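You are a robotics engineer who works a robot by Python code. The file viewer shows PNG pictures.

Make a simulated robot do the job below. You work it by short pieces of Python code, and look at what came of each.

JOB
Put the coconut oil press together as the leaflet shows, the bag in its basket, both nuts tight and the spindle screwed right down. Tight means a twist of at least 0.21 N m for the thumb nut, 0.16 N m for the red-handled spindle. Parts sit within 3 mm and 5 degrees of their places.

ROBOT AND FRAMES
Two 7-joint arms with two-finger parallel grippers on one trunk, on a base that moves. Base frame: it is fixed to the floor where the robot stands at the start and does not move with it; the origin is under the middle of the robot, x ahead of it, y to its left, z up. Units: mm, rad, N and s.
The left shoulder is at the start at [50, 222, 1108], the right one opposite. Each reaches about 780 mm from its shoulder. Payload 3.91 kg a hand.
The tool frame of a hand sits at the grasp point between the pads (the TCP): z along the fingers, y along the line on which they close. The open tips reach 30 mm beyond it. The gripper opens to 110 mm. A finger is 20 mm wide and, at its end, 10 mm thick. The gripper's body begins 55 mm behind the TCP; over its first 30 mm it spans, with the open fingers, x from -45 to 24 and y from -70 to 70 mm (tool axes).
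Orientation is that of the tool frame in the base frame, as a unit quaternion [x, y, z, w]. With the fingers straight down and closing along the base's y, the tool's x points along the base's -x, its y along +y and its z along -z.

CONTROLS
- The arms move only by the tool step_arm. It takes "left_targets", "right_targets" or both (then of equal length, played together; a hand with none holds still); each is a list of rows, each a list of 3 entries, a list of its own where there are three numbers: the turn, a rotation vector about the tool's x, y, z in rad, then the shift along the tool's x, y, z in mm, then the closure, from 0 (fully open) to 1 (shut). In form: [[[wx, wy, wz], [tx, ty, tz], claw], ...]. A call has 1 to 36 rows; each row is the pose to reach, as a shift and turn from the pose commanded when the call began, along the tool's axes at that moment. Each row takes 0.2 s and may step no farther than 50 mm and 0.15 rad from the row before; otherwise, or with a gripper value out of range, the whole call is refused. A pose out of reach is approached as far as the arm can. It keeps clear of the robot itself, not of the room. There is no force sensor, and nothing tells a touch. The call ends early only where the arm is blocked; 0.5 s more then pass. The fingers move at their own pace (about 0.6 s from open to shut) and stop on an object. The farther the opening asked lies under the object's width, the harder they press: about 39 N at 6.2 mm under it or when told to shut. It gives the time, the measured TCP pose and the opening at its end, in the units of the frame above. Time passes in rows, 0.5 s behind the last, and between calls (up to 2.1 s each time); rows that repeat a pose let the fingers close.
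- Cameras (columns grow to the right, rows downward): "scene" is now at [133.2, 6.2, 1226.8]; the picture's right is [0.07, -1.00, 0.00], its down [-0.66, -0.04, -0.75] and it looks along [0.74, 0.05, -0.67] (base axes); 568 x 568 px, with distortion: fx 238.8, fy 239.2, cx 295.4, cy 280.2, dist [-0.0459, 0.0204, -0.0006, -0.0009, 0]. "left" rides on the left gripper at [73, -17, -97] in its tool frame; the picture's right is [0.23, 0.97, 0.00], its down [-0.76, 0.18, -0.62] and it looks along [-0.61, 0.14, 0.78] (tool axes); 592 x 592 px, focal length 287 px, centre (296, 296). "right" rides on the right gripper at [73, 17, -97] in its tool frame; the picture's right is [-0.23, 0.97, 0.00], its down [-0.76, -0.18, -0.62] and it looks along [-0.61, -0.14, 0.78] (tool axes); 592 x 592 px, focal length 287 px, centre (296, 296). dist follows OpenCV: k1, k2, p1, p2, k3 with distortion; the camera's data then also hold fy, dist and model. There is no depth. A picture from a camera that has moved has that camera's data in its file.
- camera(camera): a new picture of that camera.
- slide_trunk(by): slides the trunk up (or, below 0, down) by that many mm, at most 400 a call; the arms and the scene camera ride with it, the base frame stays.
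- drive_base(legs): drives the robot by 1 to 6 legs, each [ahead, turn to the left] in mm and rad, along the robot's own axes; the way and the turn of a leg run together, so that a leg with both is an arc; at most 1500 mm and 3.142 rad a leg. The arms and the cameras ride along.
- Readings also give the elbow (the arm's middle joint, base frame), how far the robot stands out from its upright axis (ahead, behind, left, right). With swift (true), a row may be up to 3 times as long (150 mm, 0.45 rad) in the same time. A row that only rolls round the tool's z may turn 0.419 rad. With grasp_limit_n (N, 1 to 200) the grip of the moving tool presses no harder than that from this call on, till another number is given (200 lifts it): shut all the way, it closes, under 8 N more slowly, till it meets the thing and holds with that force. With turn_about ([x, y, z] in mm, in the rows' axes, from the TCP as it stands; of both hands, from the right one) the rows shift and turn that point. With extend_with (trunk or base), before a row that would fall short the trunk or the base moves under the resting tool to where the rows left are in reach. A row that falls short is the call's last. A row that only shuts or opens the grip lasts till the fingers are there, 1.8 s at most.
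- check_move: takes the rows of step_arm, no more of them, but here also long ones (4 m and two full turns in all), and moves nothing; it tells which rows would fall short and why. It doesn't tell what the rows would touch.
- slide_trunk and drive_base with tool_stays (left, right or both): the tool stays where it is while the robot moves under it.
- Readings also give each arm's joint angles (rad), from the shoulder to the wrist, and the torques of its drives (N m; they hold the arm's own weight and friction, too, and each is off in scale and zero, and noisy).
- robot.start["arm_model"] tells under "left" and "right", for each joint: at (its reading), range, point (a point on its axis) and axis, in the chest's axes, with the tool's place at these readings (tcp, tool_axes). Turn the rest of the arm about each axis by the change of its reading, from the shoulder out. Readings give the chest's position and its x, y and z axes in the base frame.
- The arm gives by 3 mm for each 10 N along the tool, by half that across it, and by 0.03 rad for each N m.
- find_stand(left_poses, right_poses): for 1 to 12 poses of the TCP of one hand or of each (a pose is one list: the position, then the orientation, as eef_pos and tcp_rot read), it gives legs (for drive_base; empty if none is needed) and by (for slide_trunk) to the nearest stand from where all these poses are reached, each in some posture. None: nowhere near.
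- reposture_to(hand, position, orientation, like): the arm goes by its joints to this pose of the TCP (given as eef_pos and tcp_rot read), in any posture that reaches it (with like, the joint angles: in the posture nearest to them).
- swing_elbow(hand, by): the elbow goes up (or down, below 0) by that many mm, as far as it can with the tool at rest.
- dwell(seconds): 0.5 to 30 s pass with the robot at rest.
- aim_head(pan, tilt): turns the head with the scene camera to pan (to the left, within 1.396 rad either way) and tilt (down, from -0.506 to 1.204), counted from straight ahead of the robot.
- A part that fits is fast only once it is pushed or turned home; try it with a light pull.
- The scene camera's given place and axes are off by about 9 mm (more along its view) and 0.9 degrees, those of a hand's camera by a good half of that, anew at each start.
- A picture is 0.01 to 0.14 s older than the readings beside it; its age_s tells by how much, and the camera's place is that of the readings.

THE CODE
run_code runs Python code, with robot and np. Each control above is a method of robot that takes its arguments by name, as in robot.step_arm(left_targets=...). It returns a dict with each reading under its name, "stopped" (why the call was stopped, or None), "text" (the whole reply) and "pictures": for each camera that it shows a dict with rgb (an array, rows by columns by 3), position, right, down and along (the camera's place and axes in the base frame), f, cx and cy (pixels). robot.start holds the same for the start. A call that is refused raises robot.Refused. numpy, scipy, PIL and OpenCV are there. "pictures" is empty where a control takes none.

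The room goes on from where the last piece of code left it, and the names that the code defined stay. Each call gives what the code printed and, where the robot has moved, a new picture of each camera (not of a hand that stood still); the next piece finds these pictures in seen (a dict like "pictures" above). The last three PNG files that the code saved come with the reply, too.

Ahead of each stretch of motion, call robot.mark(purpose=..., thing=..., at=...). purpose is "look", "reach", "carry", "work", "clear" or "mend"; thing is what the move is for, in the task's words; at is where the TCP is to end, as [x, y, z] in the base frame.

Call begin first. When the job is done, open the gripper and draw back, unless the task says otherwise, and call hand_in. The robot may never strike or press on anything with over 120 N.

Request:
begin()

```text
The code runs in /workdir/runs/start0.
time_s: 0.0
left_eef_pos: [472.4, 90.0, 1187.5]
left_tcp_rot: [-0.002, 1.0, 0.001, 0.001]
left_finger_gap: 109.7
left_joint angles: [2.086, 0.29, -1.468, 1.121, -1.208, 1.995, -2.204]
left_joint torques: [13.23, 1.76, 4.66, -3.23, 0.13, -0.11, 0.09]
left_elbow: [305.3, 288.5, 1251.3]
right_eef_pos: [300.6, -161.9, 1161.4]
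right_tcp_rot: [0.0, 1.0, 0.0, -0.001]
right_finger_gap: 110.1
right_joint angles: [2.042, 0.759, -1.21, 1.983, -0.925, 2.011, -1.703]
right_joint torques: [8.17, -1.89, 3.87, -2.66, 0.14, -0.01, 0.18]
right_elbow: [248.8, -414.1, 1220.6]
trunk travel left (down, up): [-350.0, 132.0]
robot x, y, heading: [-0.7, 0.2, 0.004]
stands out: [519.0, 293.0, 354.0, 481.0]
chest position: [0.4, 0.2, 1107.9]
chest axes: [[1.0, 0.0, 0.0], [0.0, 1.0, 0.0], [0.0, 0.0, 1.0]]
head pan, tilt: [0.066, 0.728]
at 0 s; pictures: scene, right, left
```

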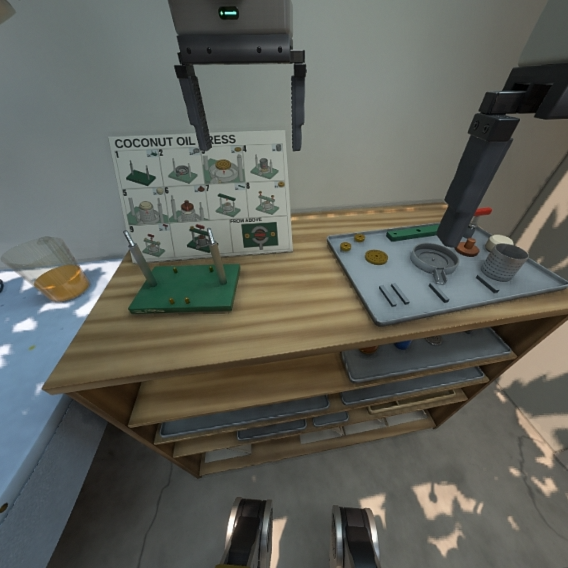

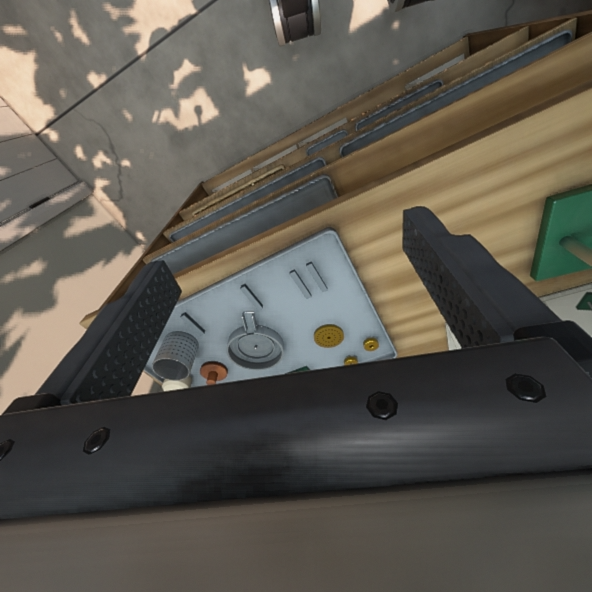

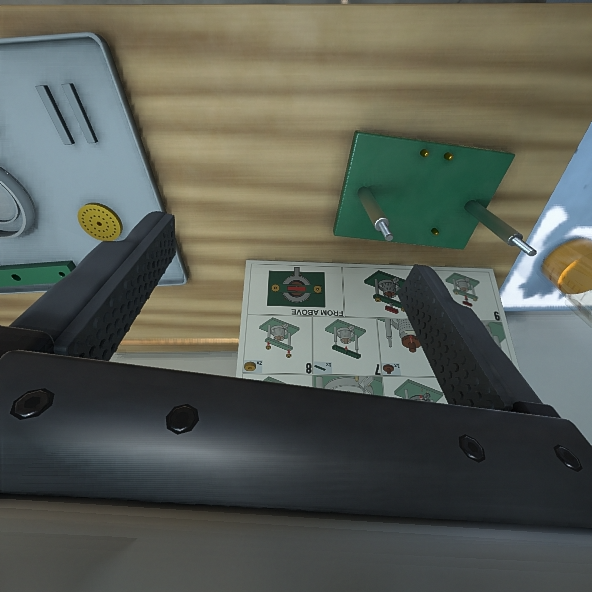

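```python
from PIL import Image
import cv2, json
S=robot.start
print(S.keys())
for k,v in S['pictures'].items():
    print(k,{a:(b if a!='rgb' else b.shape) for a,b in v.items()})
print(S['arm_model'])
def crop(p,box,s,name):
    rgb=p['rgb'] if isinstance(p,dict) else p
    im=Image.fromarray(rgb).crop(box); im=im.resize((int(im.width*s),int(im.height*s)),Image.LANCZOS); im.save(name)
crop(S['pictures']['scene'],(100,120,310,330),5,'a.png')
crop(S['pictures']['scene'],(320,190,568,340),5,'b.png')
crop(S['pictures']['left'],(230,110,550,410),4,'c.png')
```

```text
dict_keys(['stopped', 'text', 'time_s', 'left_eef_pos', 'left_tcp_rot', 'left_finger_gap', 'left_joint angles', 'left_joint torques', 'left_elbow', 'right_eef_pos', 'right_tcp_rot', 'right_finger_gap', 'right_joint angles', 'right_joint torques', 'right_elbow', 'trunk travel left (down, up)', 'robot x, y, heading', 'stands out', 'chest position', 'chest axes', 'head pan, tilt', 'pictures', 'arm_model'])
scene {'position': array([ 133.2,    6.2, 1226.8]), 'right': array([ 0.0665, -0.9978,  0.    ]), 'down': array([-0.6639, -0.0443, -0.7465]), 'along': array([ 0.7449,  0.0497, -0.6654]), 'f': 238.8, 'cx': 295.4, 'cy': 280.2, 'fy': 239.2, 'dist': array([-0.0459,  0.0204, -0.0006, -0.0009,  0.    ]), 'model': 'radial', 'age_s': 0.034, 'rgb': (568, 568, 3)}
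right {'position': array([ 227.8, -147.4, 1259.2]), 'right': array([ 2.276e-01,  9.738e-01, -1.000e-04]), 'down': array([ 0.761 , -0.1778,  0.624 ]), 'along': array([ 0.6075, -0.1421, -0.7815]), 'f': 286.8, 'cx': 296.0, 'cy': 296.0, 'age_s': 0.038, 'rgb': (592, 592, 3)}
left {'position': array([ 397. ,   73.3, 1285.5]), 'right': array([-0.2273,  0.9738, -0.0013]), 'down': array([0.7597, 0.1782, 0.6254]), 'along': array([ 0.6092,  0.1412, -0.7803]), 'f': 286.8, 'cx': 296.0, 'cy': 296.0, 'age_s': 0.02, 'rgb': (592, 592, 3)}
{'left': {'at': [2.08532, 0.28972, -1.46835, 1.12033, -1.20707, 1.99404, -2.20487], 'range': [[-1.15192, 2.96706], [-0.40143, 2.56563], [-2.56563, 2.56563], [0.03491, 2.51327], [-2.86234, 2.86234], [-2.00713, 2.00713], [-3.00197, 3.00197]], 'point': [[50.0, 157.8, 0.0], [50.0, 222.2, 0.0], [124.5, 247.7, 42.1], [302.2, 288.2, 144.9], [365.3, 234.0, 189.4], [471.2, 90.3, 269.9], [471.2, 90.3, 214.9]], 'axis': [[0.0, -1.0, 0.0], [-0.4922, 0.0, 0.8705], [-0.8342, -0.2857, -0.4717], [0.515, -0.098, -0.8515], [-0.5405, 0.7339, -0.4114], [0.805, 0.5933, 0.0007], [-0.001, 0.0001, 1.0]], 'slides': [False, False, False, False, False, False, False], 'tcp': [471.4, 90.3, 79.9], 'tool_axes': [[-1.0, -0.001, -0.001], [-0.001, 1.0, -0.0001], [0.001, -0.0001, -1.0]]}, 'right': {'at': [2.04221, 0.76009, -1.20916, 1.98269, -0.9245, 2.00992, -1.70414], 'range': [[-1.15192, 2.96706], [-0.40143, 2.56563], [-2.56563, 2.56563], [0.03491, 2.51327], [-2.86234, 2.86234], [-2.00713, 2.00713], [-3.00197, 3.00197]], 'point': [[50.0, -157.8, 0.0], [50.0, -222.2, 0.0], [107.6, -283.8, 29.4], [250.4, -413.7, 110.1], [276.7, -338.3, 160.2], [300.2, -162.6, 243.5], [300.2, -162.6, 188.5]], 'axis': [[0.0, -1.0, 0.0], [0.4542, 0.0, -0.8909], [0.6457, -0.689, 0.3292], [-0.642, -0.2564, 0.7226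], [0.1203, 0.897, 0.4253], [-0.9911, 0.1329, 0.0], [0.0, 0.0001, -1.0]], 'slides': [False, False, False, False, False, False, False], 'tcp': [300.2, -162.6, 53.5], 'tool_axes': [[-1.0, 0.0, 0.0], [0.0, 1.0, 0.0001], [0.0, 0.0001, -1.0]]}}
at 0 s; pictures: a.png, b.png, c.png
```

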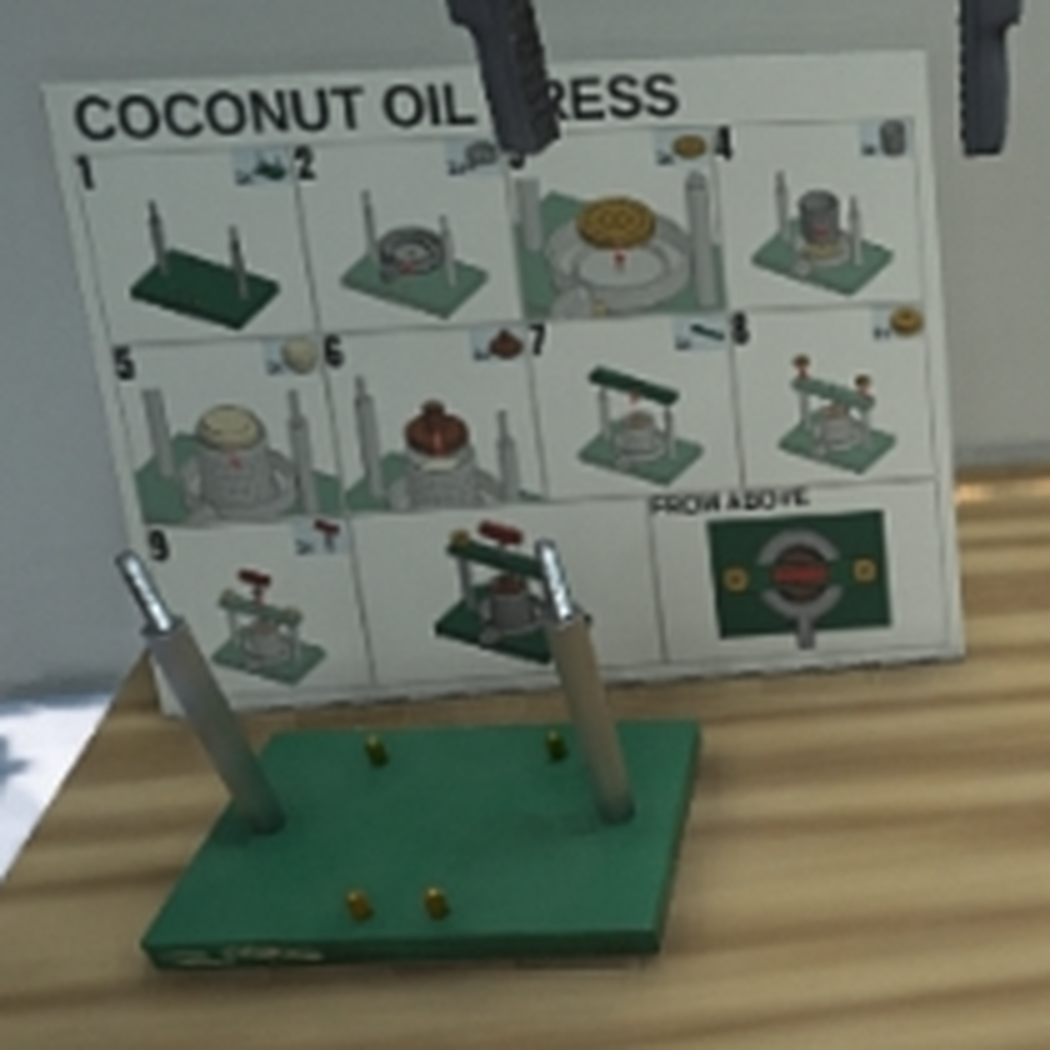

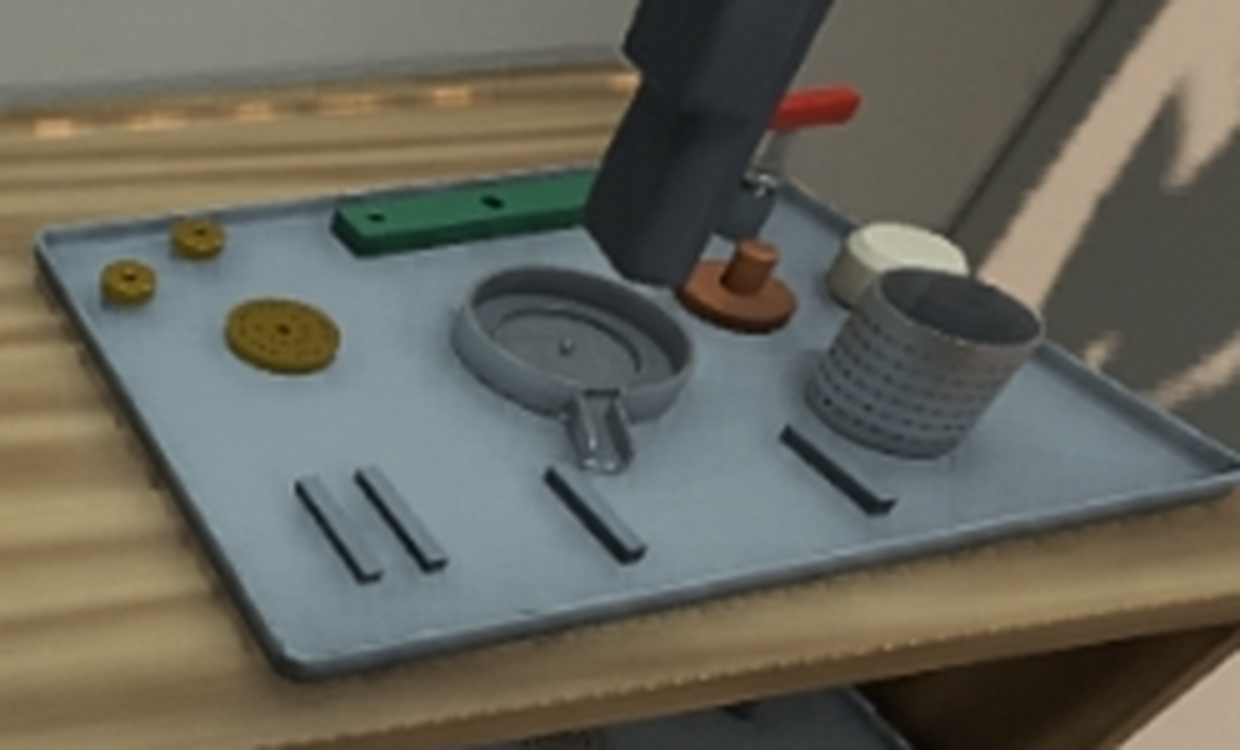

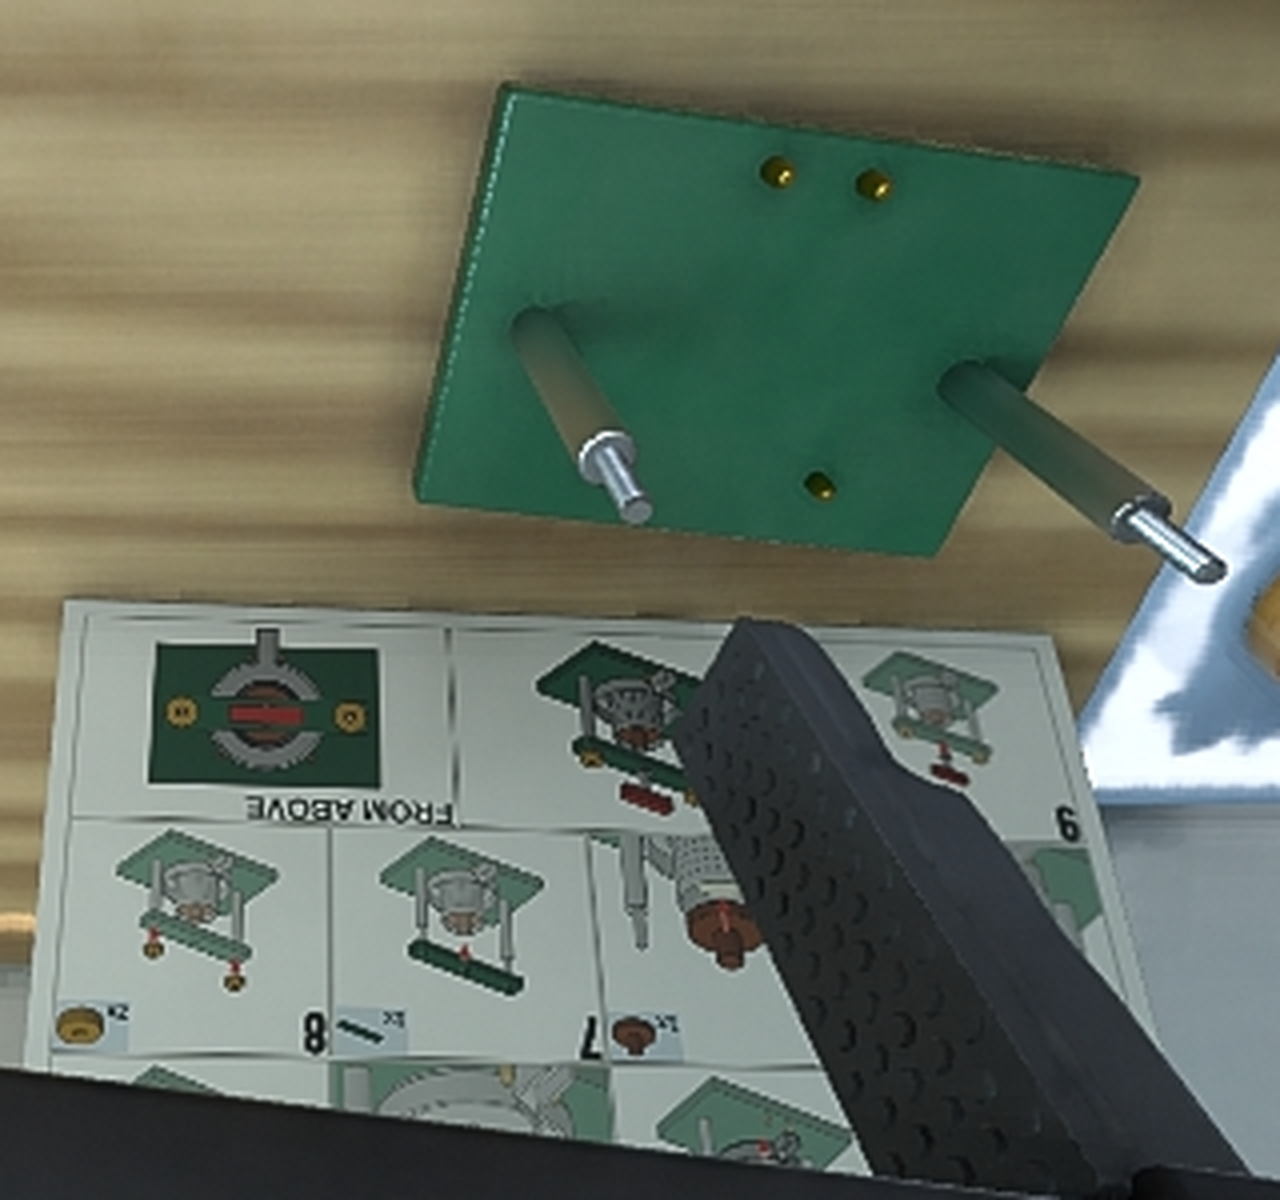

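```python
from scipy.spatial.transform import Rotation as Rot
from scipy.optimize import least_squares
np.set_printoptions(precision=2,suppress=True,linewidth=150)
def ray(p,uv):
    u,v=uv
    f=p['f'];fy=p.get('fy',f)
    if 'dist' in p:
        K=np.array([[f,0,p['cx']],[0,fy,p['cy']],[0,0,1]])
        x,y=cv2.undistortPoints(np.array([[[u,v]]],float),K,np.array(p['dist'],float))[0,0]
    else:
        x=(u-p['cx'])/f;y=(v-p['cy'])/fy
    d=p['along']+x*p['right']+y*p['down']
    return np.array(p['position'],float),d/np.linalg.norm(d)
def proj(p,X):
    X=np.atleast_2d(np.array(X,float))-p['position']
    z=X@p['along'];x=X@p['right']/z;y=X@p['down']/z
    if 'dist' in p:
        k1,k2,p1,p2,k3=p['dist'];r2=x*x+y*y
        s=1+k1*r2+k2*r2**2+k3*r2**3
        x,y=x*s+2*p1*x*y+p2*(r2+2*x*x),y*s+p1*(r2+2*y*y)+2*p2*x*y
    o=np.c_[p['f']*x+p['cx'],p.get('fy',p['f'])*y+p['cy']]
    return o
def onz(p,uv,z):
    o,d=ray(p,uv);return o+d*(z-o[2])/d[2]
def tri(*obs):
    A=np.zeros((3,3));b=np.zeros(3);R=[]
    for p,uv in obs:
        o,d=ray(p,uv);M=np.eye(3)-np.outer(d,d);A+=M;b+=M@o;R.append((o,M))
    X=np.linalg.solve(A,b)
    return X,[round(float(np.linalg.norm(M@(X-o))),1) for o,M in R]
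P0=S['pictures'];sc,L,R_=P0['scene'],P0['left'],P0['right']
def A_(x,y):return (100+x/5-.5,120+y/5-.5)
def B_(x,y):return (320+x/5-.5,190+y/5-.5)
def C_(x,y):return (230+x/4-.5,110+y/4-.5)
for n,a,c in [('studR',(546,545),(637,511)),('studL',(126,556),(1209,570)),('shR',(567,618),(606,455)),('shL',(161,627),(1139,517)),('cornerFR',(657,933),(507,88)),('cornerFL',(142,941),(1138,178)),('cornerBR',(699,724),(418,497)),('cornerBL',(273,732),(935,554)),('pinFR',(435,896),(783,174)),('pinFL',(356,899),(879,187)),('pinBL',(373,742),(823,490))]:
    print(n,*tri((sc,A_(*a)),(L,C_(*c))))
print('disc',*tri((sc,B_(283,329)),(L,(100,221)),(R_,(329,335))))
print('disc',*tri((L,(100,221)),(R_,(329,335))))
crop(R_,(130,220,410,410),5,'a.png')
crop(L,(0,20,200,310),4,'b.png')
```

```text
studR [ 514.64  197.79 1005.66] [4.5, 4.5]
studL [ 492.93  350.15 1011.22] [6.5, 6.5]
shR [513.33 196.31 974.34] [4.2, 4.2]
shL [493.74 351.71 979.15] [6.0, 6.0]
cornerFR [443.22 158.61 872.95] [2.9, 2.9]
cornerFL [420.81 363.12 878.37] [5.2, 5.2]
cornerBR [587.55 177.41 864.95] [2.2, 2.2]
cornerBL [560.36 384.1  872.52] [4.9, 4.9]
pinFR [444.66 248.14 886.82] [4.2, 4.2]
pinFL [441.21 279.74 886.59] [4.3, 4.3]
pinBL [540.92 318.86 884.65] [4.0, 4.0]
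disc [ 647.5  -175.7   865.64] [6.5, 4.4, 3.3]
disc [ 647.1  -179.19  865.41] [2.1, 2.1]
at 0 s; pictures: a.png, b.png
```

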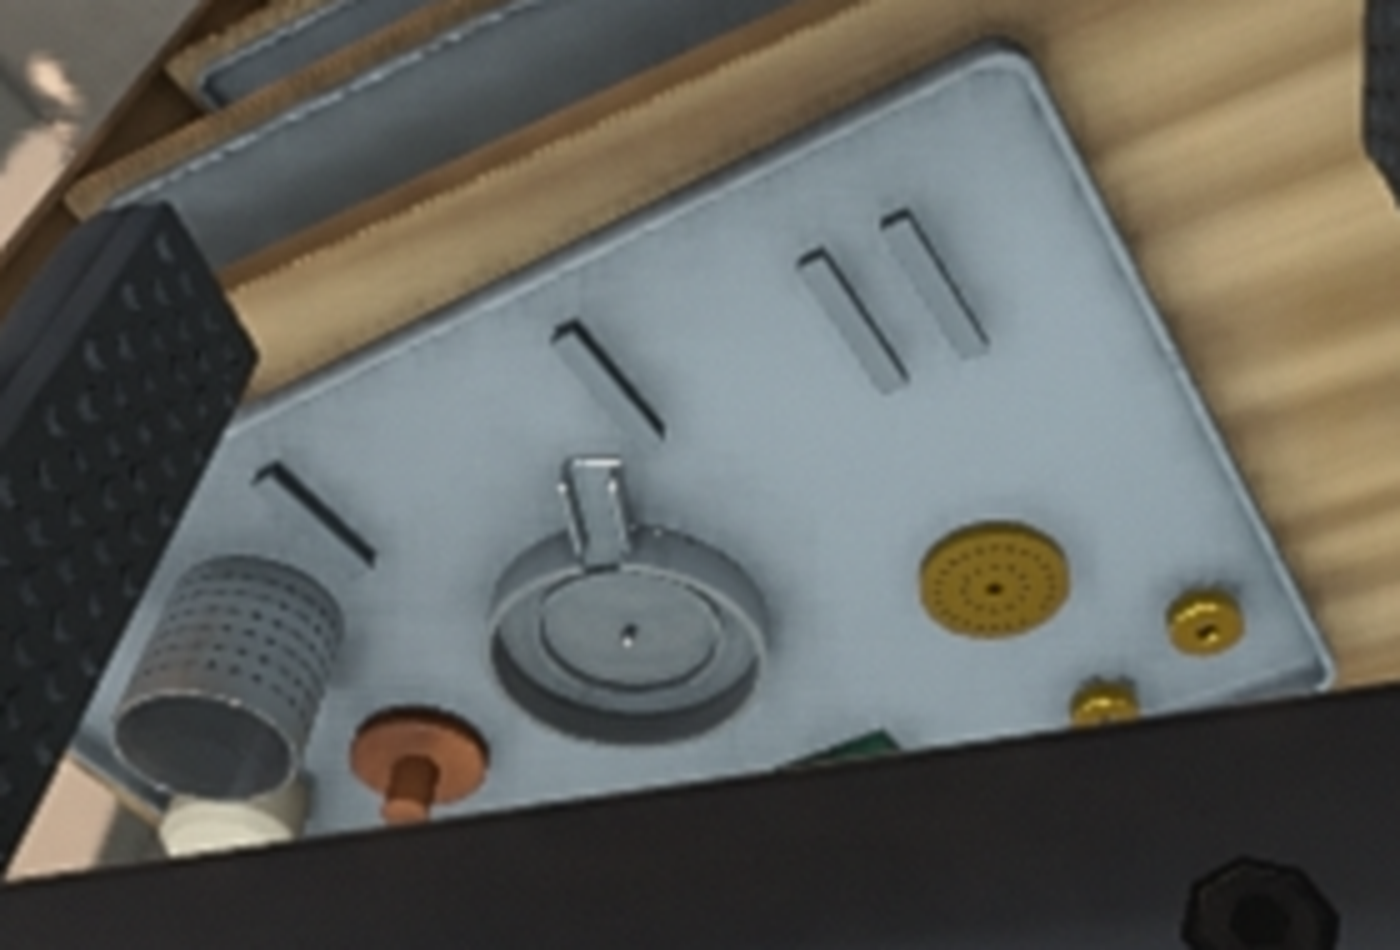

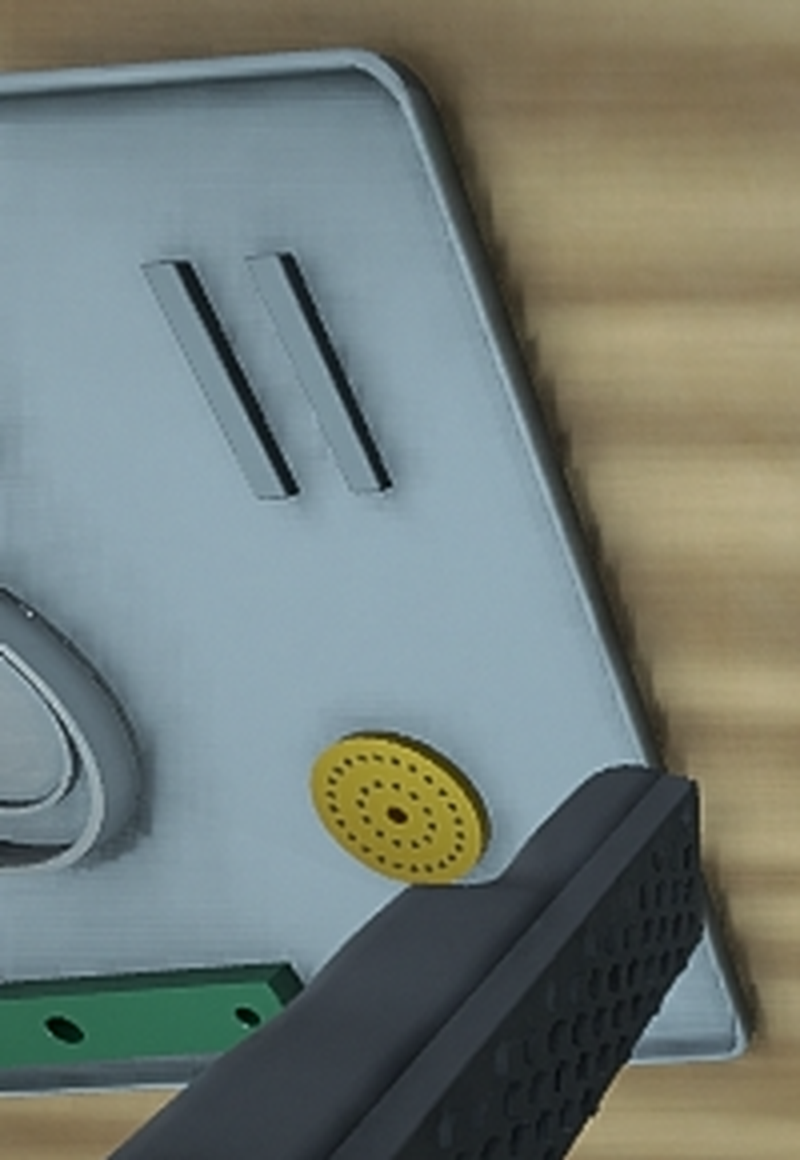

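```python
zt=855
for n,uv in [('tableFL',(43,388)),('tableFmid',(300,348)),('tableFR',(567,305)),('tableBL',(135,232)),('tableBR',(447,200)),('leafBL',(133,263)),('leafBR',(293,251))]:
    print(n,onz(sc,uv,zt))
for n,uv in [('footL',(197,477)),('footR',(436,431))]: print(n,onz(sc,uv,0))
for uv in [(250,498),(355,507)]: print('wheel',onz(sc,uv,100),onz(sc,uv,200))
print('edge L cam',onz(L,(100,5),zt),onz(L,(500,4),zt))
def RA(x,y):return (130+x/5-.5,220+y/5-.5)
def LB(x,y):return (x/4-.5,20+y/4-.5)
for n,b,r in [('disc',(283,329),(994,589)),('dishpin',(566,345),(629,637)),('nut1',(128,275),(1207,632)),('plunger',(757,250),(406,808)),('basket',(958,306),(206,745)),('spout',(604,467),(596,462)),('rib',(371,576),(897,215))]:
    print(n,*tri((sc,B_(*b)),(R_,RA(*r))), onz(sc,B_(*b),865),onz(R_,RA(*r),865))
for n,b,z in [('nut2',(198,232),872),('beamholeL',(376,217),875),('beamholeC',(492,202),875),('bag',(905,250),900),('spindlefoot',(740,225),865)]:
    print(n,onz(sc,B_(*b),z))
print(tri((sc,B_(376,217)),(L,LB(247,1018))),tri((sc,B_(492,202)),(L,LB(65,1030))))
print('leaf top',tri((sc,(109,137)),(sc,(109,137.1))) if 0 else ray(sc,(109,137)),ray(sc,(285,130)))
```

```text
tableFL [267.95 413.73 855.  ]
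tableFmid [369.2  13.7 855. ]
tableFR [ 507.92 -553.5   855.  ]
tableBL [739.   542.72 855.  ]
tableBR [1052.61 -520.83  855.  ]
leafBL [587.89 457.75 855.  ]
leafBR [667.57  48.37 855.  ]
footL [281.18 416.32   0.  ]
footR [ 512.77 -615.89    0.  ]
wheel [225.08 173.25 100.  ] [216.93 158.42 200.  ]
wheel [ 225.8  -196.32  100.  ] [ 217.58 -178.34  200.  ]
edge L cam [ 395.09 -141.38  855.  ] [298.04 271.38 855.  ]
disc [ 679.33 -181.4   841.31] [2.2, 2.2] [ 648.83 -169.38  865.  ] [ 651.1  -180.47  865.  ]
dishpin [ 685.54 -344.24  832.11] [4.7, 4.7] [ 645.24 -314.28  865.  ] [ 645.23 -330.68  865.  ]
nut1 [714.61 -97.44 850.58] [1.1, 1.1] [693.97 -93.16 865.  ] [696.03 -99.79 865.  ]
plunger [ 752.99 -472.84  856.42] [6.7, 6.7] [ 747.59 -461.24  865.  ] [ 733.92 -467.67  865.  ]
basket [ 646.89 -505.35  892.24] [6.7, 6.7] [ 697.07 -545.39  865.  ] [ 670.49 -534.5   865.  ]
spout [ 577.88 -322.1   837.36] [4.2, 4.2] [ 550.82 -297.69  865.  ] [ 550.89 -312.37  865.  ]
rib [ 484.2  -182.07  851.58] [4.3, 4.3] [ 476.12 -173.75  865.  ] [ 471.8  -183.17  865.  ]
nut2 [ 730.42 -135.06  872.  ]
beamholeL [ 749.85 -239.39  875.  ]
beamholeC [ 772.81 -313.2   875.  ]
bag [ 694.11 -495.72  900.  ]
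spindlefoot [ 775.52 -464.57  865.  ]
(array([ 754.78, -246.74,  877.85]), [7.8, 7.8]) (array([ 775.92, -320.35,  880.2 ]), [8.9, 8.9])
leaf top (array([ 133.2,    6.2, 1226.8]), array([ 0.77,  0.62, -0.15])) (array([ 133.2,    6.2, 1226.8]), array([ 0.98,  0.1 , -0.16]))
at 0 s; pictures: none, as the robot has not moved
```

```python
crop(sc,(180,460,420,568),5,'a.png')
crop(R_,(220,0,460,108),5,'b.png')
def qdown(yaw): # tool down, tool x = -(cos yaw, sin yaw)
    return (Rot.from_euler('z',yaw)*Rot.from_quat([0,1,0,0])).as_quat()
poses=[list(p)+list(qdown(y)) for p,y in [((503,274,900),.12),((495,352,1010),.12),((650,-180,885),0),((645,-330,885),0),((620,-490,900),0),((694,-500,890),0),((776,-320,885),.24),((775,-470,940),0)]]
try:
    r=robot.find_stand(right_poses=poses);print(r)
except Exception as e:print(e)
```

```text
{'stopped': None, 'text': 'legs: None\nby: None', 'legs': None, 'by': None, 'pictures': {}}
at 0 s; pictures: scene, a.png, b.png
```

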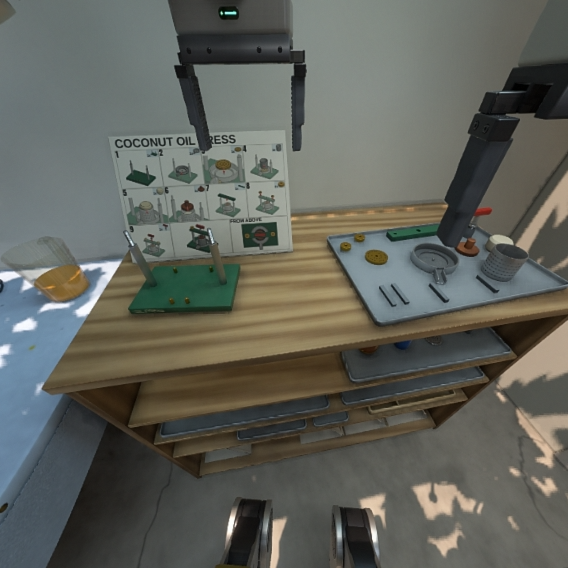

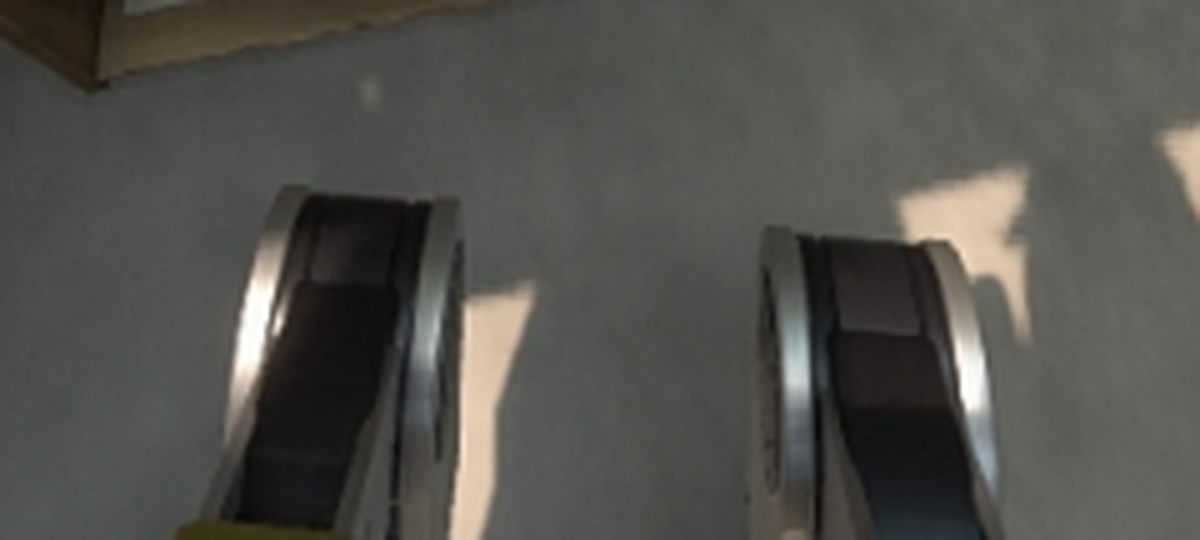

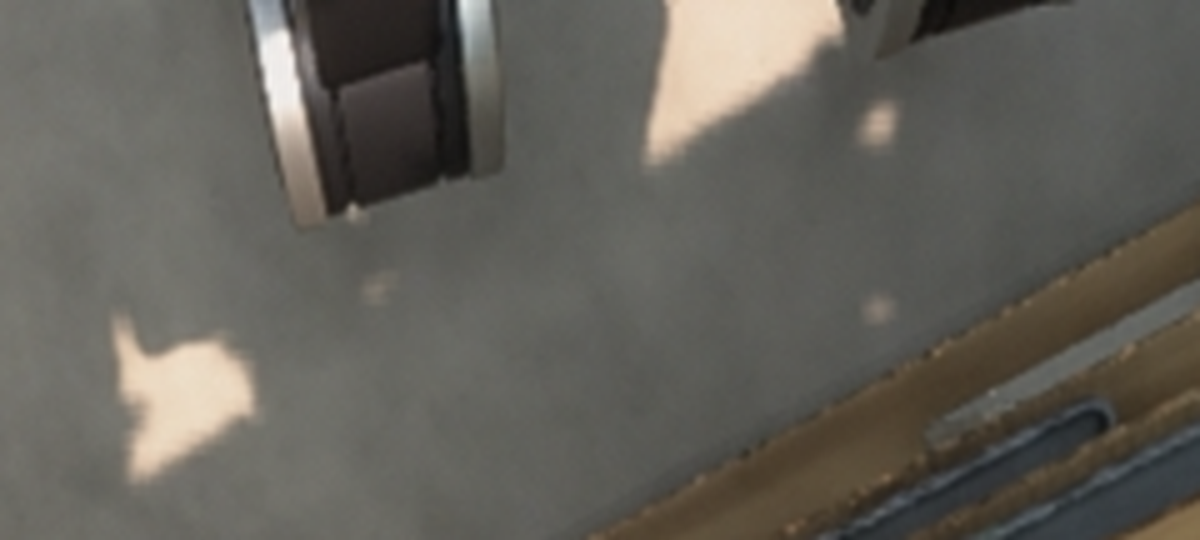

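```python
print(tri((sc,(180+945/5,460+243/5)),(R_,(220+300/5,230/5))))
print(tri((sc,(180+775/5,460+228/5)),(R_,(220+500/5,172/5))))
print(tri((sc,(180+455/5,460+200/5)),(R_,(220+880/5,55/5))))
AM=S['arm_model']
def fk(side,q,full=False):
    m=AM[side];R=np.eye(3);t=np.zeros(3);pts=[];axs=[]
    for i in range(7):
        p=np.array(m['point'][i]);a=np.array(m['axis'][i]);a=a/np.linalg.norm(a)
        pts.append(R@p+t);axs.append(R@a)
        Ri=Rot.from_rotvec(a*(q[i]-m['at'][i])).as_matrix()
        t=t+R@(p-Ri@p);R=R@Ri
    T=R@np.array(m['tcp'])+t;Rt=R@np.array(m['tool_axes']).T
    if full:return T,Rt,np.array(pts),np.array(axs)
    return T,Rt
for s in('left','right'):
    print(fk(s,np.zeros(7),True))
for poses in [[list(p)+list(qdown(y)) for p,y in pp] for pp in [
   [((503,274,900),.12),((645,-330,885),0)],
   [((503,274,900),.12),((495,352,1010),.12),((650,-180,885),0),((645,-330,885),0)],
   [((650,-180,885),0),((645,-330,885),0),((620,-490,900),0),((694,-500,890),0),((776,-320,885),.24),((775,-470,940),0)],
   [((503,274,900),.12),((495,352,1010),.12)]]]:
    print(robot.find_stand(right_poses=poses)['text'])
```

```text
(array([ 191.12, -169.12,  454.15]), [6.0, 6.0])
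(array([191.59, -85.68, 468.68]), [4.0, 4.0])
(array([191.74,  65.79, 469.03]), [3.8, 3.8])
(array([  50.23,  222.24, -775.6 ]), array([[-1., -0.,  0.],
       [-0.,  1., -0.],
       [-0., -0., -1.]]), array([[  50.  ,  157.8 ,    0.  ],
       [  50.  ,  222.2 ,    0.  ],
       [  49.99,  222.19,  -89.29],
       [  69.95,  222.17, -297.59],
       [  49.96,  222.25, -389.78],
       [  50.07,  222.2 , -585.6 ],
       [  50.12,  222.24, -640.6 ]]), array([[ 0., -1.,  0.],
       [ 1.,  0.,  0.],
       [-0., -0.,  1.],
       [-0., -1.,  0.],
       [-0., -0.,  1.],
       [ 0., -1.,  0.],
       [-0.,  0.,  1.]]))
(array([  50.06, -222.34, -775.55]), array([[-1., -0.,  0.],
       [-0.,  1., -0.],
       [-0., -0., -1.]]), array([[  50.  , -157.8 ,    0.  ],
       [  50.  , -222.2 ,    0.  ],
       [  50.04, -222.29,  -89.31],
       [  70.09, -222.23, -297.58],
       [  50.01, -222.22, -389.69],
       [  50.03, -222.3 , -585.55],
       [  50.04, -222.31, -640.55]]), array([[ 0., -1.,  0.],
       [-1.,  0., -0.],
       [ 0., -0., -1.],
       [ 0., -1.,  0.],
       [ 0., -0., -1.],
       [ 0., -1.,  0.],
       [ 0., -0., -1.]]))
legs: [[0.0, -0.785], [106.1, 0.0], [0.0, 1.833]]
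by: 0.0
legs: [[0.0, -0.785], [106.1, 0.0], [0.0, 2.356]]
by: 0.0
legs: [[0.0, -1.25], [474.3, 0.0], [0.0, 2.297]]
by: 0.0
legs: [[0.0, -1.571], [-75.0, 0.0], [0.0, 2.618]]
by: 0.0
at 0 s; pictures: scene
```

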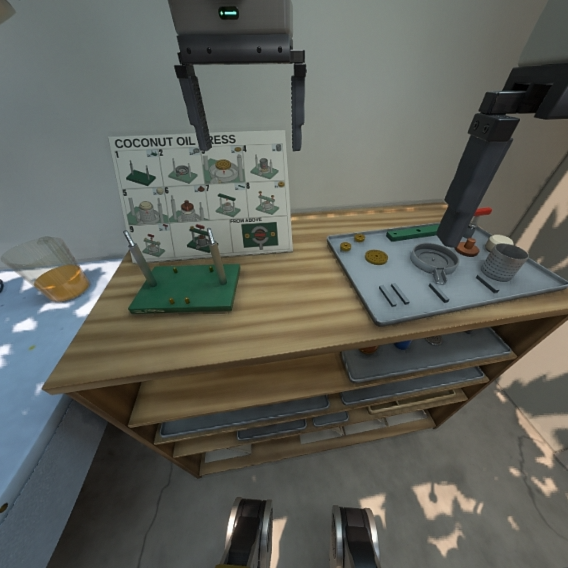

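```python
def Rz(a):return Rot.from_euler('z',a).as_matrix()
def Rdown(yaw):return Rz(yaw)@np.diag([-1.,1,-1])
LIM=np.array(AM['right']['range'])
def _rod(a,t):
    K=np.array([[0,-a[2],a[1]],[a[2],0,-a[0]],[-a[1],a[0],0]]);return np.eye(3)+np.sin(t)*K+(1-np.cos(t))*K@K
Z0={s:fk(s,np.zeros(7),True) for s in('left','right')}
def fk2(side,q):
    T0,R0,P,A=Z0[side];R=np.eye(3);t=np.zeros(3);pts=np.zeros((7,3));axs=np.zeros((7,3))
    for i in range(7):
        pts[i]=R@P[i]+t;axs[i]=R@A[i];Ri=_rod(A[i],q[i]);t=t+R@(P[i]-Ri@P[i]);R=R@Ri
    return R@T0+t,R@R0,pts,axs
def jac(side,q):
    T,R,p,a=fk2(side,q);return T,R,np.vstack([np.cross(a,T-p).T,a.T]),p
def ikstep(side,q,Td,Rd,n=8,free7=False):
    q=q.copy()
    for _ in range(n):
        T,R,J,p=jac(side,q);J=J.copy();J[3:]*=200
        e=np.r_[Td-T,200*Rot.from_matrix(Rd@R.T).as_rotvec()]
        if free7: J=J[:5];e=e[:5]
        Ji=J.T@np.linalg.inv(J@J.T+25*np.eye(len(J)))
        g=np.maximum(0,.5-(q-LIM[:,0]))-np.maximum(0,.5-(LIM[:,1]-q))
        dq=Ji@e+(np.eye(7)-np.linalg.pinv(J)@J)@g*.3
        q=np.clip(q+np.clip(dq,-.2,.2),LIM[:,0],LIM[:,1])
    return q,np.linalg.norm(e)
TG={'dish':(645,-330,890),'disc':(650,-180,890),'basket':(620,-490,920),'bag':(694,-500,910),'plunger':(690,-430,910),'beam':(776,-320,890),'nut':(730,-135,890),'spindle':(775,-470,960)}
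def sim(c,th,zc,verbose=False):
    loc=lambda p:Rz(-th)@(np.array(p,float)-[c[0],c[1],zc])
    q=np.array(AM['right']['at']);cur=fk2('right',q)[0];worst=0;out=[]
    way=[]
    for k,p in TG.items():
        way+=[(None,(p[0],p[1],1030)),(k,p),(None,(p[0],p[1],1030)),(None,(503,274,1090)),('press',(503,274,910))]
    way+=[('Lpost',(495,352,1030))]
    for k,p in way:
        t=loc(p);n=int(np.linalg.norm(t-cur)/40)+1
        for i in range(1,n+1):q,e=ikstep('right',q,cur+(t-cur)*i/n,Rdown(0),4,True)
        q,e=ikstep('right',q,t,Rdown(0),10,True)
        cur=t;worst=max(worst,e)
        if verbose and k:print(k,round(e,1),q,'elbow',Rz(th)@fk2('right',q)[2][3]+[c[0],c[1],zc])
    return worst
for th in(.8,1.0,1.2,1.4):
    for cc in[(110,-90),(115,-130)]:
        sh=np.array(cc)+(Rz(th)@[50,-222,0])[:2]
        print(th,cc,'n.c',round(.97*cc[0]+.241*cc[1]),'sh',sh,[int(np.linalg.norm(np.array(p[:2])-sh)) for p in [(775,-470),(776,-320),(503,274),(495,352)]],round(sim(cc,th,1150),1))
```

```text
0.8 (110, -90) n.c 85 sh [ 304.09 -208.8 ] [538, 484, 522, 592] 14.5
0.8 (115, -130) n.c 80 sh [ 309.09 -248.8 ] [515, 472, 557, 628] 133.9
1.0 (110, -90) n.c 85 sh [ 323.82 -167.87] [542, 477, 476, 547] 28.5
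1.0 (115, -130) n.c 80 sh [ 328.82 -207.87] [517, 461, 512, 584] 34.0
1.2 (110, -90) n.c 85 sh [ 335.03 -123.84] [559, 482, 431, 502] 149.2
1.2 (115, -130) n.c 80 sh [ 340.03 -163.84] [531, 463, 467, 538] 172.7
1.4 (110, -90) n.c 85 sh [337.27 -78.46] [587, 500, 389, 458] 279.9
1.4 (115, -130) n.c 80 sh [ 342.27 -118.46] [557, 478, 424, 494] 304.6
at 0 s; pictures: none, as the robot has not moved
```

```python
print(sim((115,-100),.95,1150,True))
print(sim((115,-100),.95,1220,True))
rng=np.random.default_rng(0)
def sols(side,t,R,free7=True,n=40):
    out=[]
    for i in range(n):
        q=rng.uniform(LIM[:,0],LIM[:,1]);q,e=ikstep(side,q,t,R,40,free7)
        if e<1:out.append(q)
    return np.array(out)
c=(115,-100);th=.95;zc=1150
for k in('basket','spindle'):
    s=sols('right',Rz(-th)@(np.array(TG[k],float)-[*c,zc]),Rdown(0));print(k);print(s[np.argsort(s[:,0])])
```

```text
dish 0.0 [ 1.34  2.28 -1.75  1.97 -1.57  1.19 -1.99] elbow [ 416.42 -469.98 1187.12]
press 0.0 [ 1.69  0.32 -1.95  1.25 -1.35  1.29 -2.01] elbow [ 554.07    0.37 1176.4 ]
disc 0.0 [ 1.56  1.92 -1.81  2.07 -1.69  1.35 -2.01] elbow [ 509.04 -423.1  1145.94]
press 0.0 [ 1.7   0.32 -1.97  1.25 -1.33  1.27 -2.01] elbow [ 552.88    1.24 1180.2 ]
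basket 2.0 [ 1.41  2.54 -1.74  1.66 -1.45  1.3  -2.01] elbow [ 340.17 -484.44 1184.42]
press 0.0 [ 1.69  0.32 -1.95  1.25 -1.35  1.28 -2.07] elbow [ 553.82    0.56 1177.24]
bag 6.6 [ 1.4   2.26 -1.76  1.3  -1.36  1.32 -2.07] elbow [ 422.39 -469.31 1175.02]
press 0.0 [ 1.69  0.32 -1.95  1.25 -1.35  1.29 -2.34] elbow [ 554.16    0.31 1176.12]
plunger 0.0 [ 1.39  2.28 -1.72  1.58 -1.45  1.28 -2.34] elbow [ 415.72 -471.05 1180.05]
press 0.0 [ 1.69  0.32 -1.95  1.25 -1.35  1.29 -2.35] elbow [ 553.93    0.48 1176.88]
beam 0.0 [ 1.45  1.89 -1.74  1.39 -1.48  1.3  -2.35] elbow [ 515.27 -418.04 1155.67]
press 0.0 [ 1.69  0.32 -1.95  1.25 -1.35  1.28 -2.36] elbow [ 553.8     0.57 1177.29]
nut 0.0 [ 1.87  1.65 -2.08  1.71 -1.62  1.37 -2.35] elbow [ 565.29 -364.66 1138.69]
press 0.0 [ 1.75  0.29 -2.07  1.25 -1.25  1.22 -2.35] elbow [ 547.85    4.61 1193.48]
spindle 0.3 [ 1.26  2.01 -1.53  1.02 -1.33  1.43 -2.35] elbow [ 490.35 -434.32 1184.11]
press 0.0 [ 1.69  0.32 -1.95  1.25 -1.35  1.29 -2.38] elbow [ 554.14    0.32 1176.17]
Lpost 0.0 [ 1.79 -0.03 -1.88  0.6  -1.19  1.58 -2.38] elbow [ 470.89   64.55 1209.53]
21.223668048716075
dish 0.1 [ 1.43  2.18 -2.01  1.88 -1.67  1.01 -1.78] elbow [ 440.4  -463.16 1234.17]
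press 0.0 [ 1.47  0.31 -1.84  1.17 -1.54  1.26 -1.78] elbow [ 551.03    2.96 1186.88]
disc 0.0 [ 1.56  1.83 -2.06  1.98 -1.78  1.11 -1.78] elbow [ 528.19 -406.56 1210.97]
press 0.0 [ 1.5   0.3  -1.88  1.17 -1.5   1.24 -1.78] elbow [ 550.26    4.79 1192.8 ]
basket 11.8 [ 1.34  2.45 -1.99  1.64 -1.42  0.96 -2.41] elbow [ 367.08 -480.81 1262.08]
press 0.0 [ 1.46  0.31 -1.8   1.17 -1.57  1.28 -2.43] elbow [ 551.45    1.62 1182.34]
bag 0.2 [ 1.6   2.23 -2.    1.25 -1.46  1.18 -2.43] elbow [ 427.67 -468.23 1206.81]
press 0.0 [ 1.47  0.31 -1.83  1.17 -1.54  1.26 -2.43] elbow [ 551.1     2.78 1186.29]
plunger 0.0 [ 1.53  2.22 -1.97  1.51 -1.52  1.14 -2.43] elbow [ 429.42 -467.88 1218.28]
press 0.0 [ 1.48  0.31 -1.84  1.17 -1.54  1.26 -2.44] elbow [ 551.      3.06 1187.2 ]
beam 0.0 [ 1.59  1.81 -2.08  1.3  -1.43  1.1  -2.43] elbow [ 531.68 -403.17 1209.27]
press 0.0 [ 1.49  0.31 -1.87  1.17 -1.52  1.25 -2.44] elbow [ 550.57    4.12 1190.67]
nut 0.0 [ 1.6   1.56 -2.07  1.62 -1.6   1.1  -2.44] elbow [ 579.48 -343.57 1211.01]
press 0.0 [ 1.52  0.3  -1.92  1.17 -1.48  1.22 -2.44] elbow [ 549.47    6.3  1197.44]
spindle 0.2 [ 1.66  1.98 -1.87  0.98 -1.48  1.37 -2.44] elbow [ 493.84 -433.84 1204.67]
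press 0.0 [ 1.48  0.31 -1.84  1.17 -1.54  1.26 -2.44] elbow [ 550.94    3.2  1187.69]
Lpost 0.0 [ 1.63  0.01 -1.74  0.66 -1.41  1.51 -2.44] elbow [ 483.04   63.9  1233.23]
11.771175272699303
basket
[[-0.98  0.56  1.59  1.67 -2.06  1.93 -2.5 ]
 [-0.98  0.56  1.6   1.67  1.08 -1.94 -0.1 ]
 [-0.98  0.56  1.6   1.67 -2.06  1.94  2.18]
 [-0.98  0.56  1.6   1.67 -2.06  1.94  2.  ]
 [-0.98  0.56  1.6   1.67 -2.06  1.94  1.95]
 [-0.98  0.56  1.6   1.67  1.08 -1.94 -1.17]
 [-0.98  0.56  1.6   1.67 -2.06  1.94  1.74]
 [-0.66  2.2  -1.68  1.66 -2.11 -0.92  2.5 ]
 [-0.4   2.22 -1.74  1.66 -2.34 -0.79 -1.91]
 [-0.4   2.22 -1.74  1.66 -2.34 -0.79 -2.31]
 [ 0.56  2.38 -1.84  1.66 -0.58  0.71  1.83]
 [ 0.67  2.4  -1.84  1.67  2.41 -0.76  0.45]
 [ 1.05  0.87  1.8   1.67 -1.26 -1.77  2.5 ]
 [ 1.3   0.91  1.76  1.67 -1.41 -1.61  2.5 ]
 [ 1.39  0.92  1.74  1.67  1.68  1.56  0.84]
 [ 1.43  0.92  1.73  1.67 -1.48 -1.53 -2.5 ]
 [ 1.44  0.92  1.73  1.67 -1.49 -1.52  2.31]
 [ 1.46  0.92  1.73  1.67 -1.5  -1.51  2.5 ]
 [ 1.49  2.55 -1.72  1.66 -1.52  1.37  1.91]
 [ 1.52  0.93  1.71  1.67  1.61  1.47 -0.72]
 [ 1.73  0.94  1.66  1.67  1.5   1.35  0.59]
 [ 2.18  0.95  1.54  1.67  1.24  1.08  1.19]
 [ 2.37  0.95  1.49  1.67 -2.03 -0.98 -2.26]
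 [ 2.47  0.94  1.47  1.67 -2.11 -0.92 -2.21]]
spindle
[[-0.8   1.12  1.48  1.02 -2.2   1.89  2.5 ]
 [-0.8   1.12  1.48  1.02  0.94 -1.89  0.42]
 [-0.79  1.12  1.48  1.02  0.94 -1.89 -0.28]
 [-0.79  1.12  1.48  1.02  0.94 -1.89  0.22]
 [-0.79  1.12  1.48  1.02  0.94 -1.9  -0.49]
 [-0.73  1.11  1.47  1.02  0.89 -1.92 -1.28]
 [-0.65  2.11 -1.47  1.02  0.63  1.14  1.51]
 [-0.65  2.11 -1.47  1.02  0.63  1.14  1.72]
 [ 0.32  2.05 -1.45  1.02 -0.49  1.1   0.85]
 [ 0.61  2.03 -1.46  1.02  2.37 -1.18  0.16]
 [ 0.84  2.02 -1.48  1.01 -0.98  1.27 -2.5 ]
 [ 0.89  2.02 -1.49  1.02 -1.02  1.28  2.06]
 [ 1.1   2.01 -1.51  1.02 -1.2   1.37  1.6 ]
 [ 1.2   2.01 -1.52  1.02 -1.28  1.41  1.64]
 [ 1.24  2.01 -1.53  1.02  1.83 -1.43  0.21]
 [ 1.33  2.01 -1.54  1.02 -1.38  1.47 -2.5 ]
 [ 1.41  1.01  1.55  1.02 -1.42 -1.66 -1.59]
 [ 1.47  2.01 -1.56  1.02 -1.49  1.53 -2.5 ]
 [ 1.48  2.01 -1.56  1.02  1.64 -1.53  0.59]
 [ 1.49  1.01  1.56  1.02  1.65  1.62 -0.25]
 [ 1.5   1.01  1.56  1.02  1.64  1.61  0.24]
 [ 1.54  2.01 -1.57  1.02 -1.55  1.56  2.18]
 [ 1.6   1.01  1.58  1.02  1.54  1.55  0.85]
 [ 1.66  2.01 -1.58  1.02 -1.64  1.61 -2.5 ]
 [ 1.75  2.01 -1.59  1.02  1.43 -1.65 -0.68]
 [ 1.75  1.01  1.59  1.01 -1.75 -1.47  2.5 ]
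 [ 1.82  1.01  1.6   1.02  1.33  1.44  1.11]
 [ 1.99  1.01  1.62  1.02  1.16  1.34 -0.04]
 [ 2.06  1.02  1.63  1.02  1.09  1.31  0.45]
 [ 2.08  1.02  1.63  1.02  1.06  1.3   1.22]
 [ 2.15  1.02  1.64  1.02  1.    1.27  1.58]
 [ 2.48  1.03  1.67  1.02  0.64  1.14  1.49]]
at 0 s; pictures: none, as the robot has not moved
```

```python
LOG=[]   # every picture with the readings
def keep(r,tag):
    for k,p in r.get('pictures',{}).items():
        LOG.append((tag,k,p,r))
    return r
keep(S,'start')
robot.mark(purpose='reach',thing='drip dish on the tray',at=[425,25,1221])
r=robot.slide_trunk(by=60);print(r['text'])
r=robot.drive_base(legs=[[0,-.767],[155,0],[0,1.667]]);print(r['text']);keep(r,'drive')
r=robot.aim_head(pan=-.8,tilt=.65);print(r['text']);keep(r,'head')
```

```text
time_s: 1.3
left_eef_pos: [472.0, 90.2, 1246.5]
left_tcp_rot: [-0.002, 1.0, 0.001, 0.0]
left_finger_gap: 109.7
left_joint angles: [2.087, 0.29, -1.473, 1.121, -1.204, 1.993, -2.206]
left_joint torques: [13.79, 1.52, 5.23, -3.57, 0.11, -0.03, 0.09]
left_elbow: [301.1, 288.2, 1311.1]
right_eef_pos: [299.6, -162.6, 1221.4]
right_tcp_rot: [0.0, 1.0, 0.0, -0.002]
right_finger_gap: 110.1
right_joint angles: [2.044, 0.761, -1.211, 1.981, -0.923, 2.011, -1.705]
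right_joint torques: [9.09, -2.41, 4.01, -2.74, 0.22, 0.01, 0.2]
right_elbow: [248.6, -414.9, 1277.0]
trunk travel left (down, up): [-410.0, 72.0]
robot x, y, heading: [-0.7, 0.2, 0.004]
stands out: [519.0, 293.0, 354.0, 481.0]
chest position: [-0.2, -0.9, 1166.6]
chest axes: [[1.0, 0.0, -0.0002], [0.0, 1.0, 0.0001], [0.0002, -0.0001, 1.0]]
head pan, tilt: [0.066, 0.728]
time_s: 9.1
left_eef_pos: [496.9, -355.7, 1248.0]
left_tcp_rot: [0.375, 0.927, 0.0, 0.001]
left_finger_gap: 109.7
left_joint angles: [2.089, 0.288, -1.471, 1.115, -1.204, 1.995, -2.21]
left_joint torques: [13.17, 1.78, 4.73, -3.16, 0.13, -0.1, 0.15]
left_elbow: [512.5, -95.2, 1313.2]
right_eef_pos: [198.3, -418.3, 1221.2]
right_tcp_rot: [0.376, 0.927, 0.0, 0.0]
right_finger_gap: 110.1
right_joint angles: [2.044, 0.759, -1.21, 1.981, -0.923, 2.012, -1.705]
right_joint torques: [8.46, -2.07, 3.82, -2.42, 0.18, -0.07, 0.15]
right_elbow: [-15.0, -563.8, 1276.5]
trunk travel left (down, up): [-409.0, 73.0]
robot x, y, heading: [94.2, -92.9, -0.77]
stands out: [519.0, 293.0, 354.0, 481.0]
chest position: [95.0, -92.5, 1167.6]
chest axes: [[0.7185, -0.6955, 0.0], [0.6955, 0.7185, 0.0], [0.0, 0.0, 1.0]]
head pan, tilt: [0.066, 0.728]
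stopped in leg 2: the robot was blocked (the scanner: something stands in the base's way); the commanded pose is now the measured one
time_s: 10.7
left_eef_pos: [496.9, -355.7, 1248.0]
left_tcp_rot: [0.375, 0.927, 0.0, 0.001]
left_finger_gap: 109.7
left_joint angles: [2.089, 0.288, -1.471, 1.115, -1.204, 1.995, -2.21]
left_joint torques: [13.28, 1.31, 4.86, -3.04, 0.14, -0.12, 0.15]
left_elbow: [512.5, -95.2, 1313.2]
right_eef_pos: [198.3, -418.3, 1221.2]
right_tcp_rot: [0.376, 0.927, 0.0, 0.0]
right_finger_gap: 110.1
right_joint angles: [2.044, 0.759, -1.21, 1.981, -0.923, 2.012, -1.705]
right_joint torques: [8.23, -1.78, 3.95, -2.39, 0.1, -0.01, 0.17]
right_elbow: [-15.0, -563.8, 1276.5]
trunk travel left (down, up): [-409.0, 73.0]
robot x, y, heading: [94.2, -92.9, -0.77]
stands out: [519.0, 293.0, 354.0, 481.0]
chest position: [95.0, -92.5, 1167.6]
chest axes: [[0.7185, -0.6955, 0.0], [0.6955, 0.7185, 0.0], [0.0, 0.0, 1.0]]
head pan, tilt: [-0.799, 0.649]
at 11 s; pictures: scene, right, left
```

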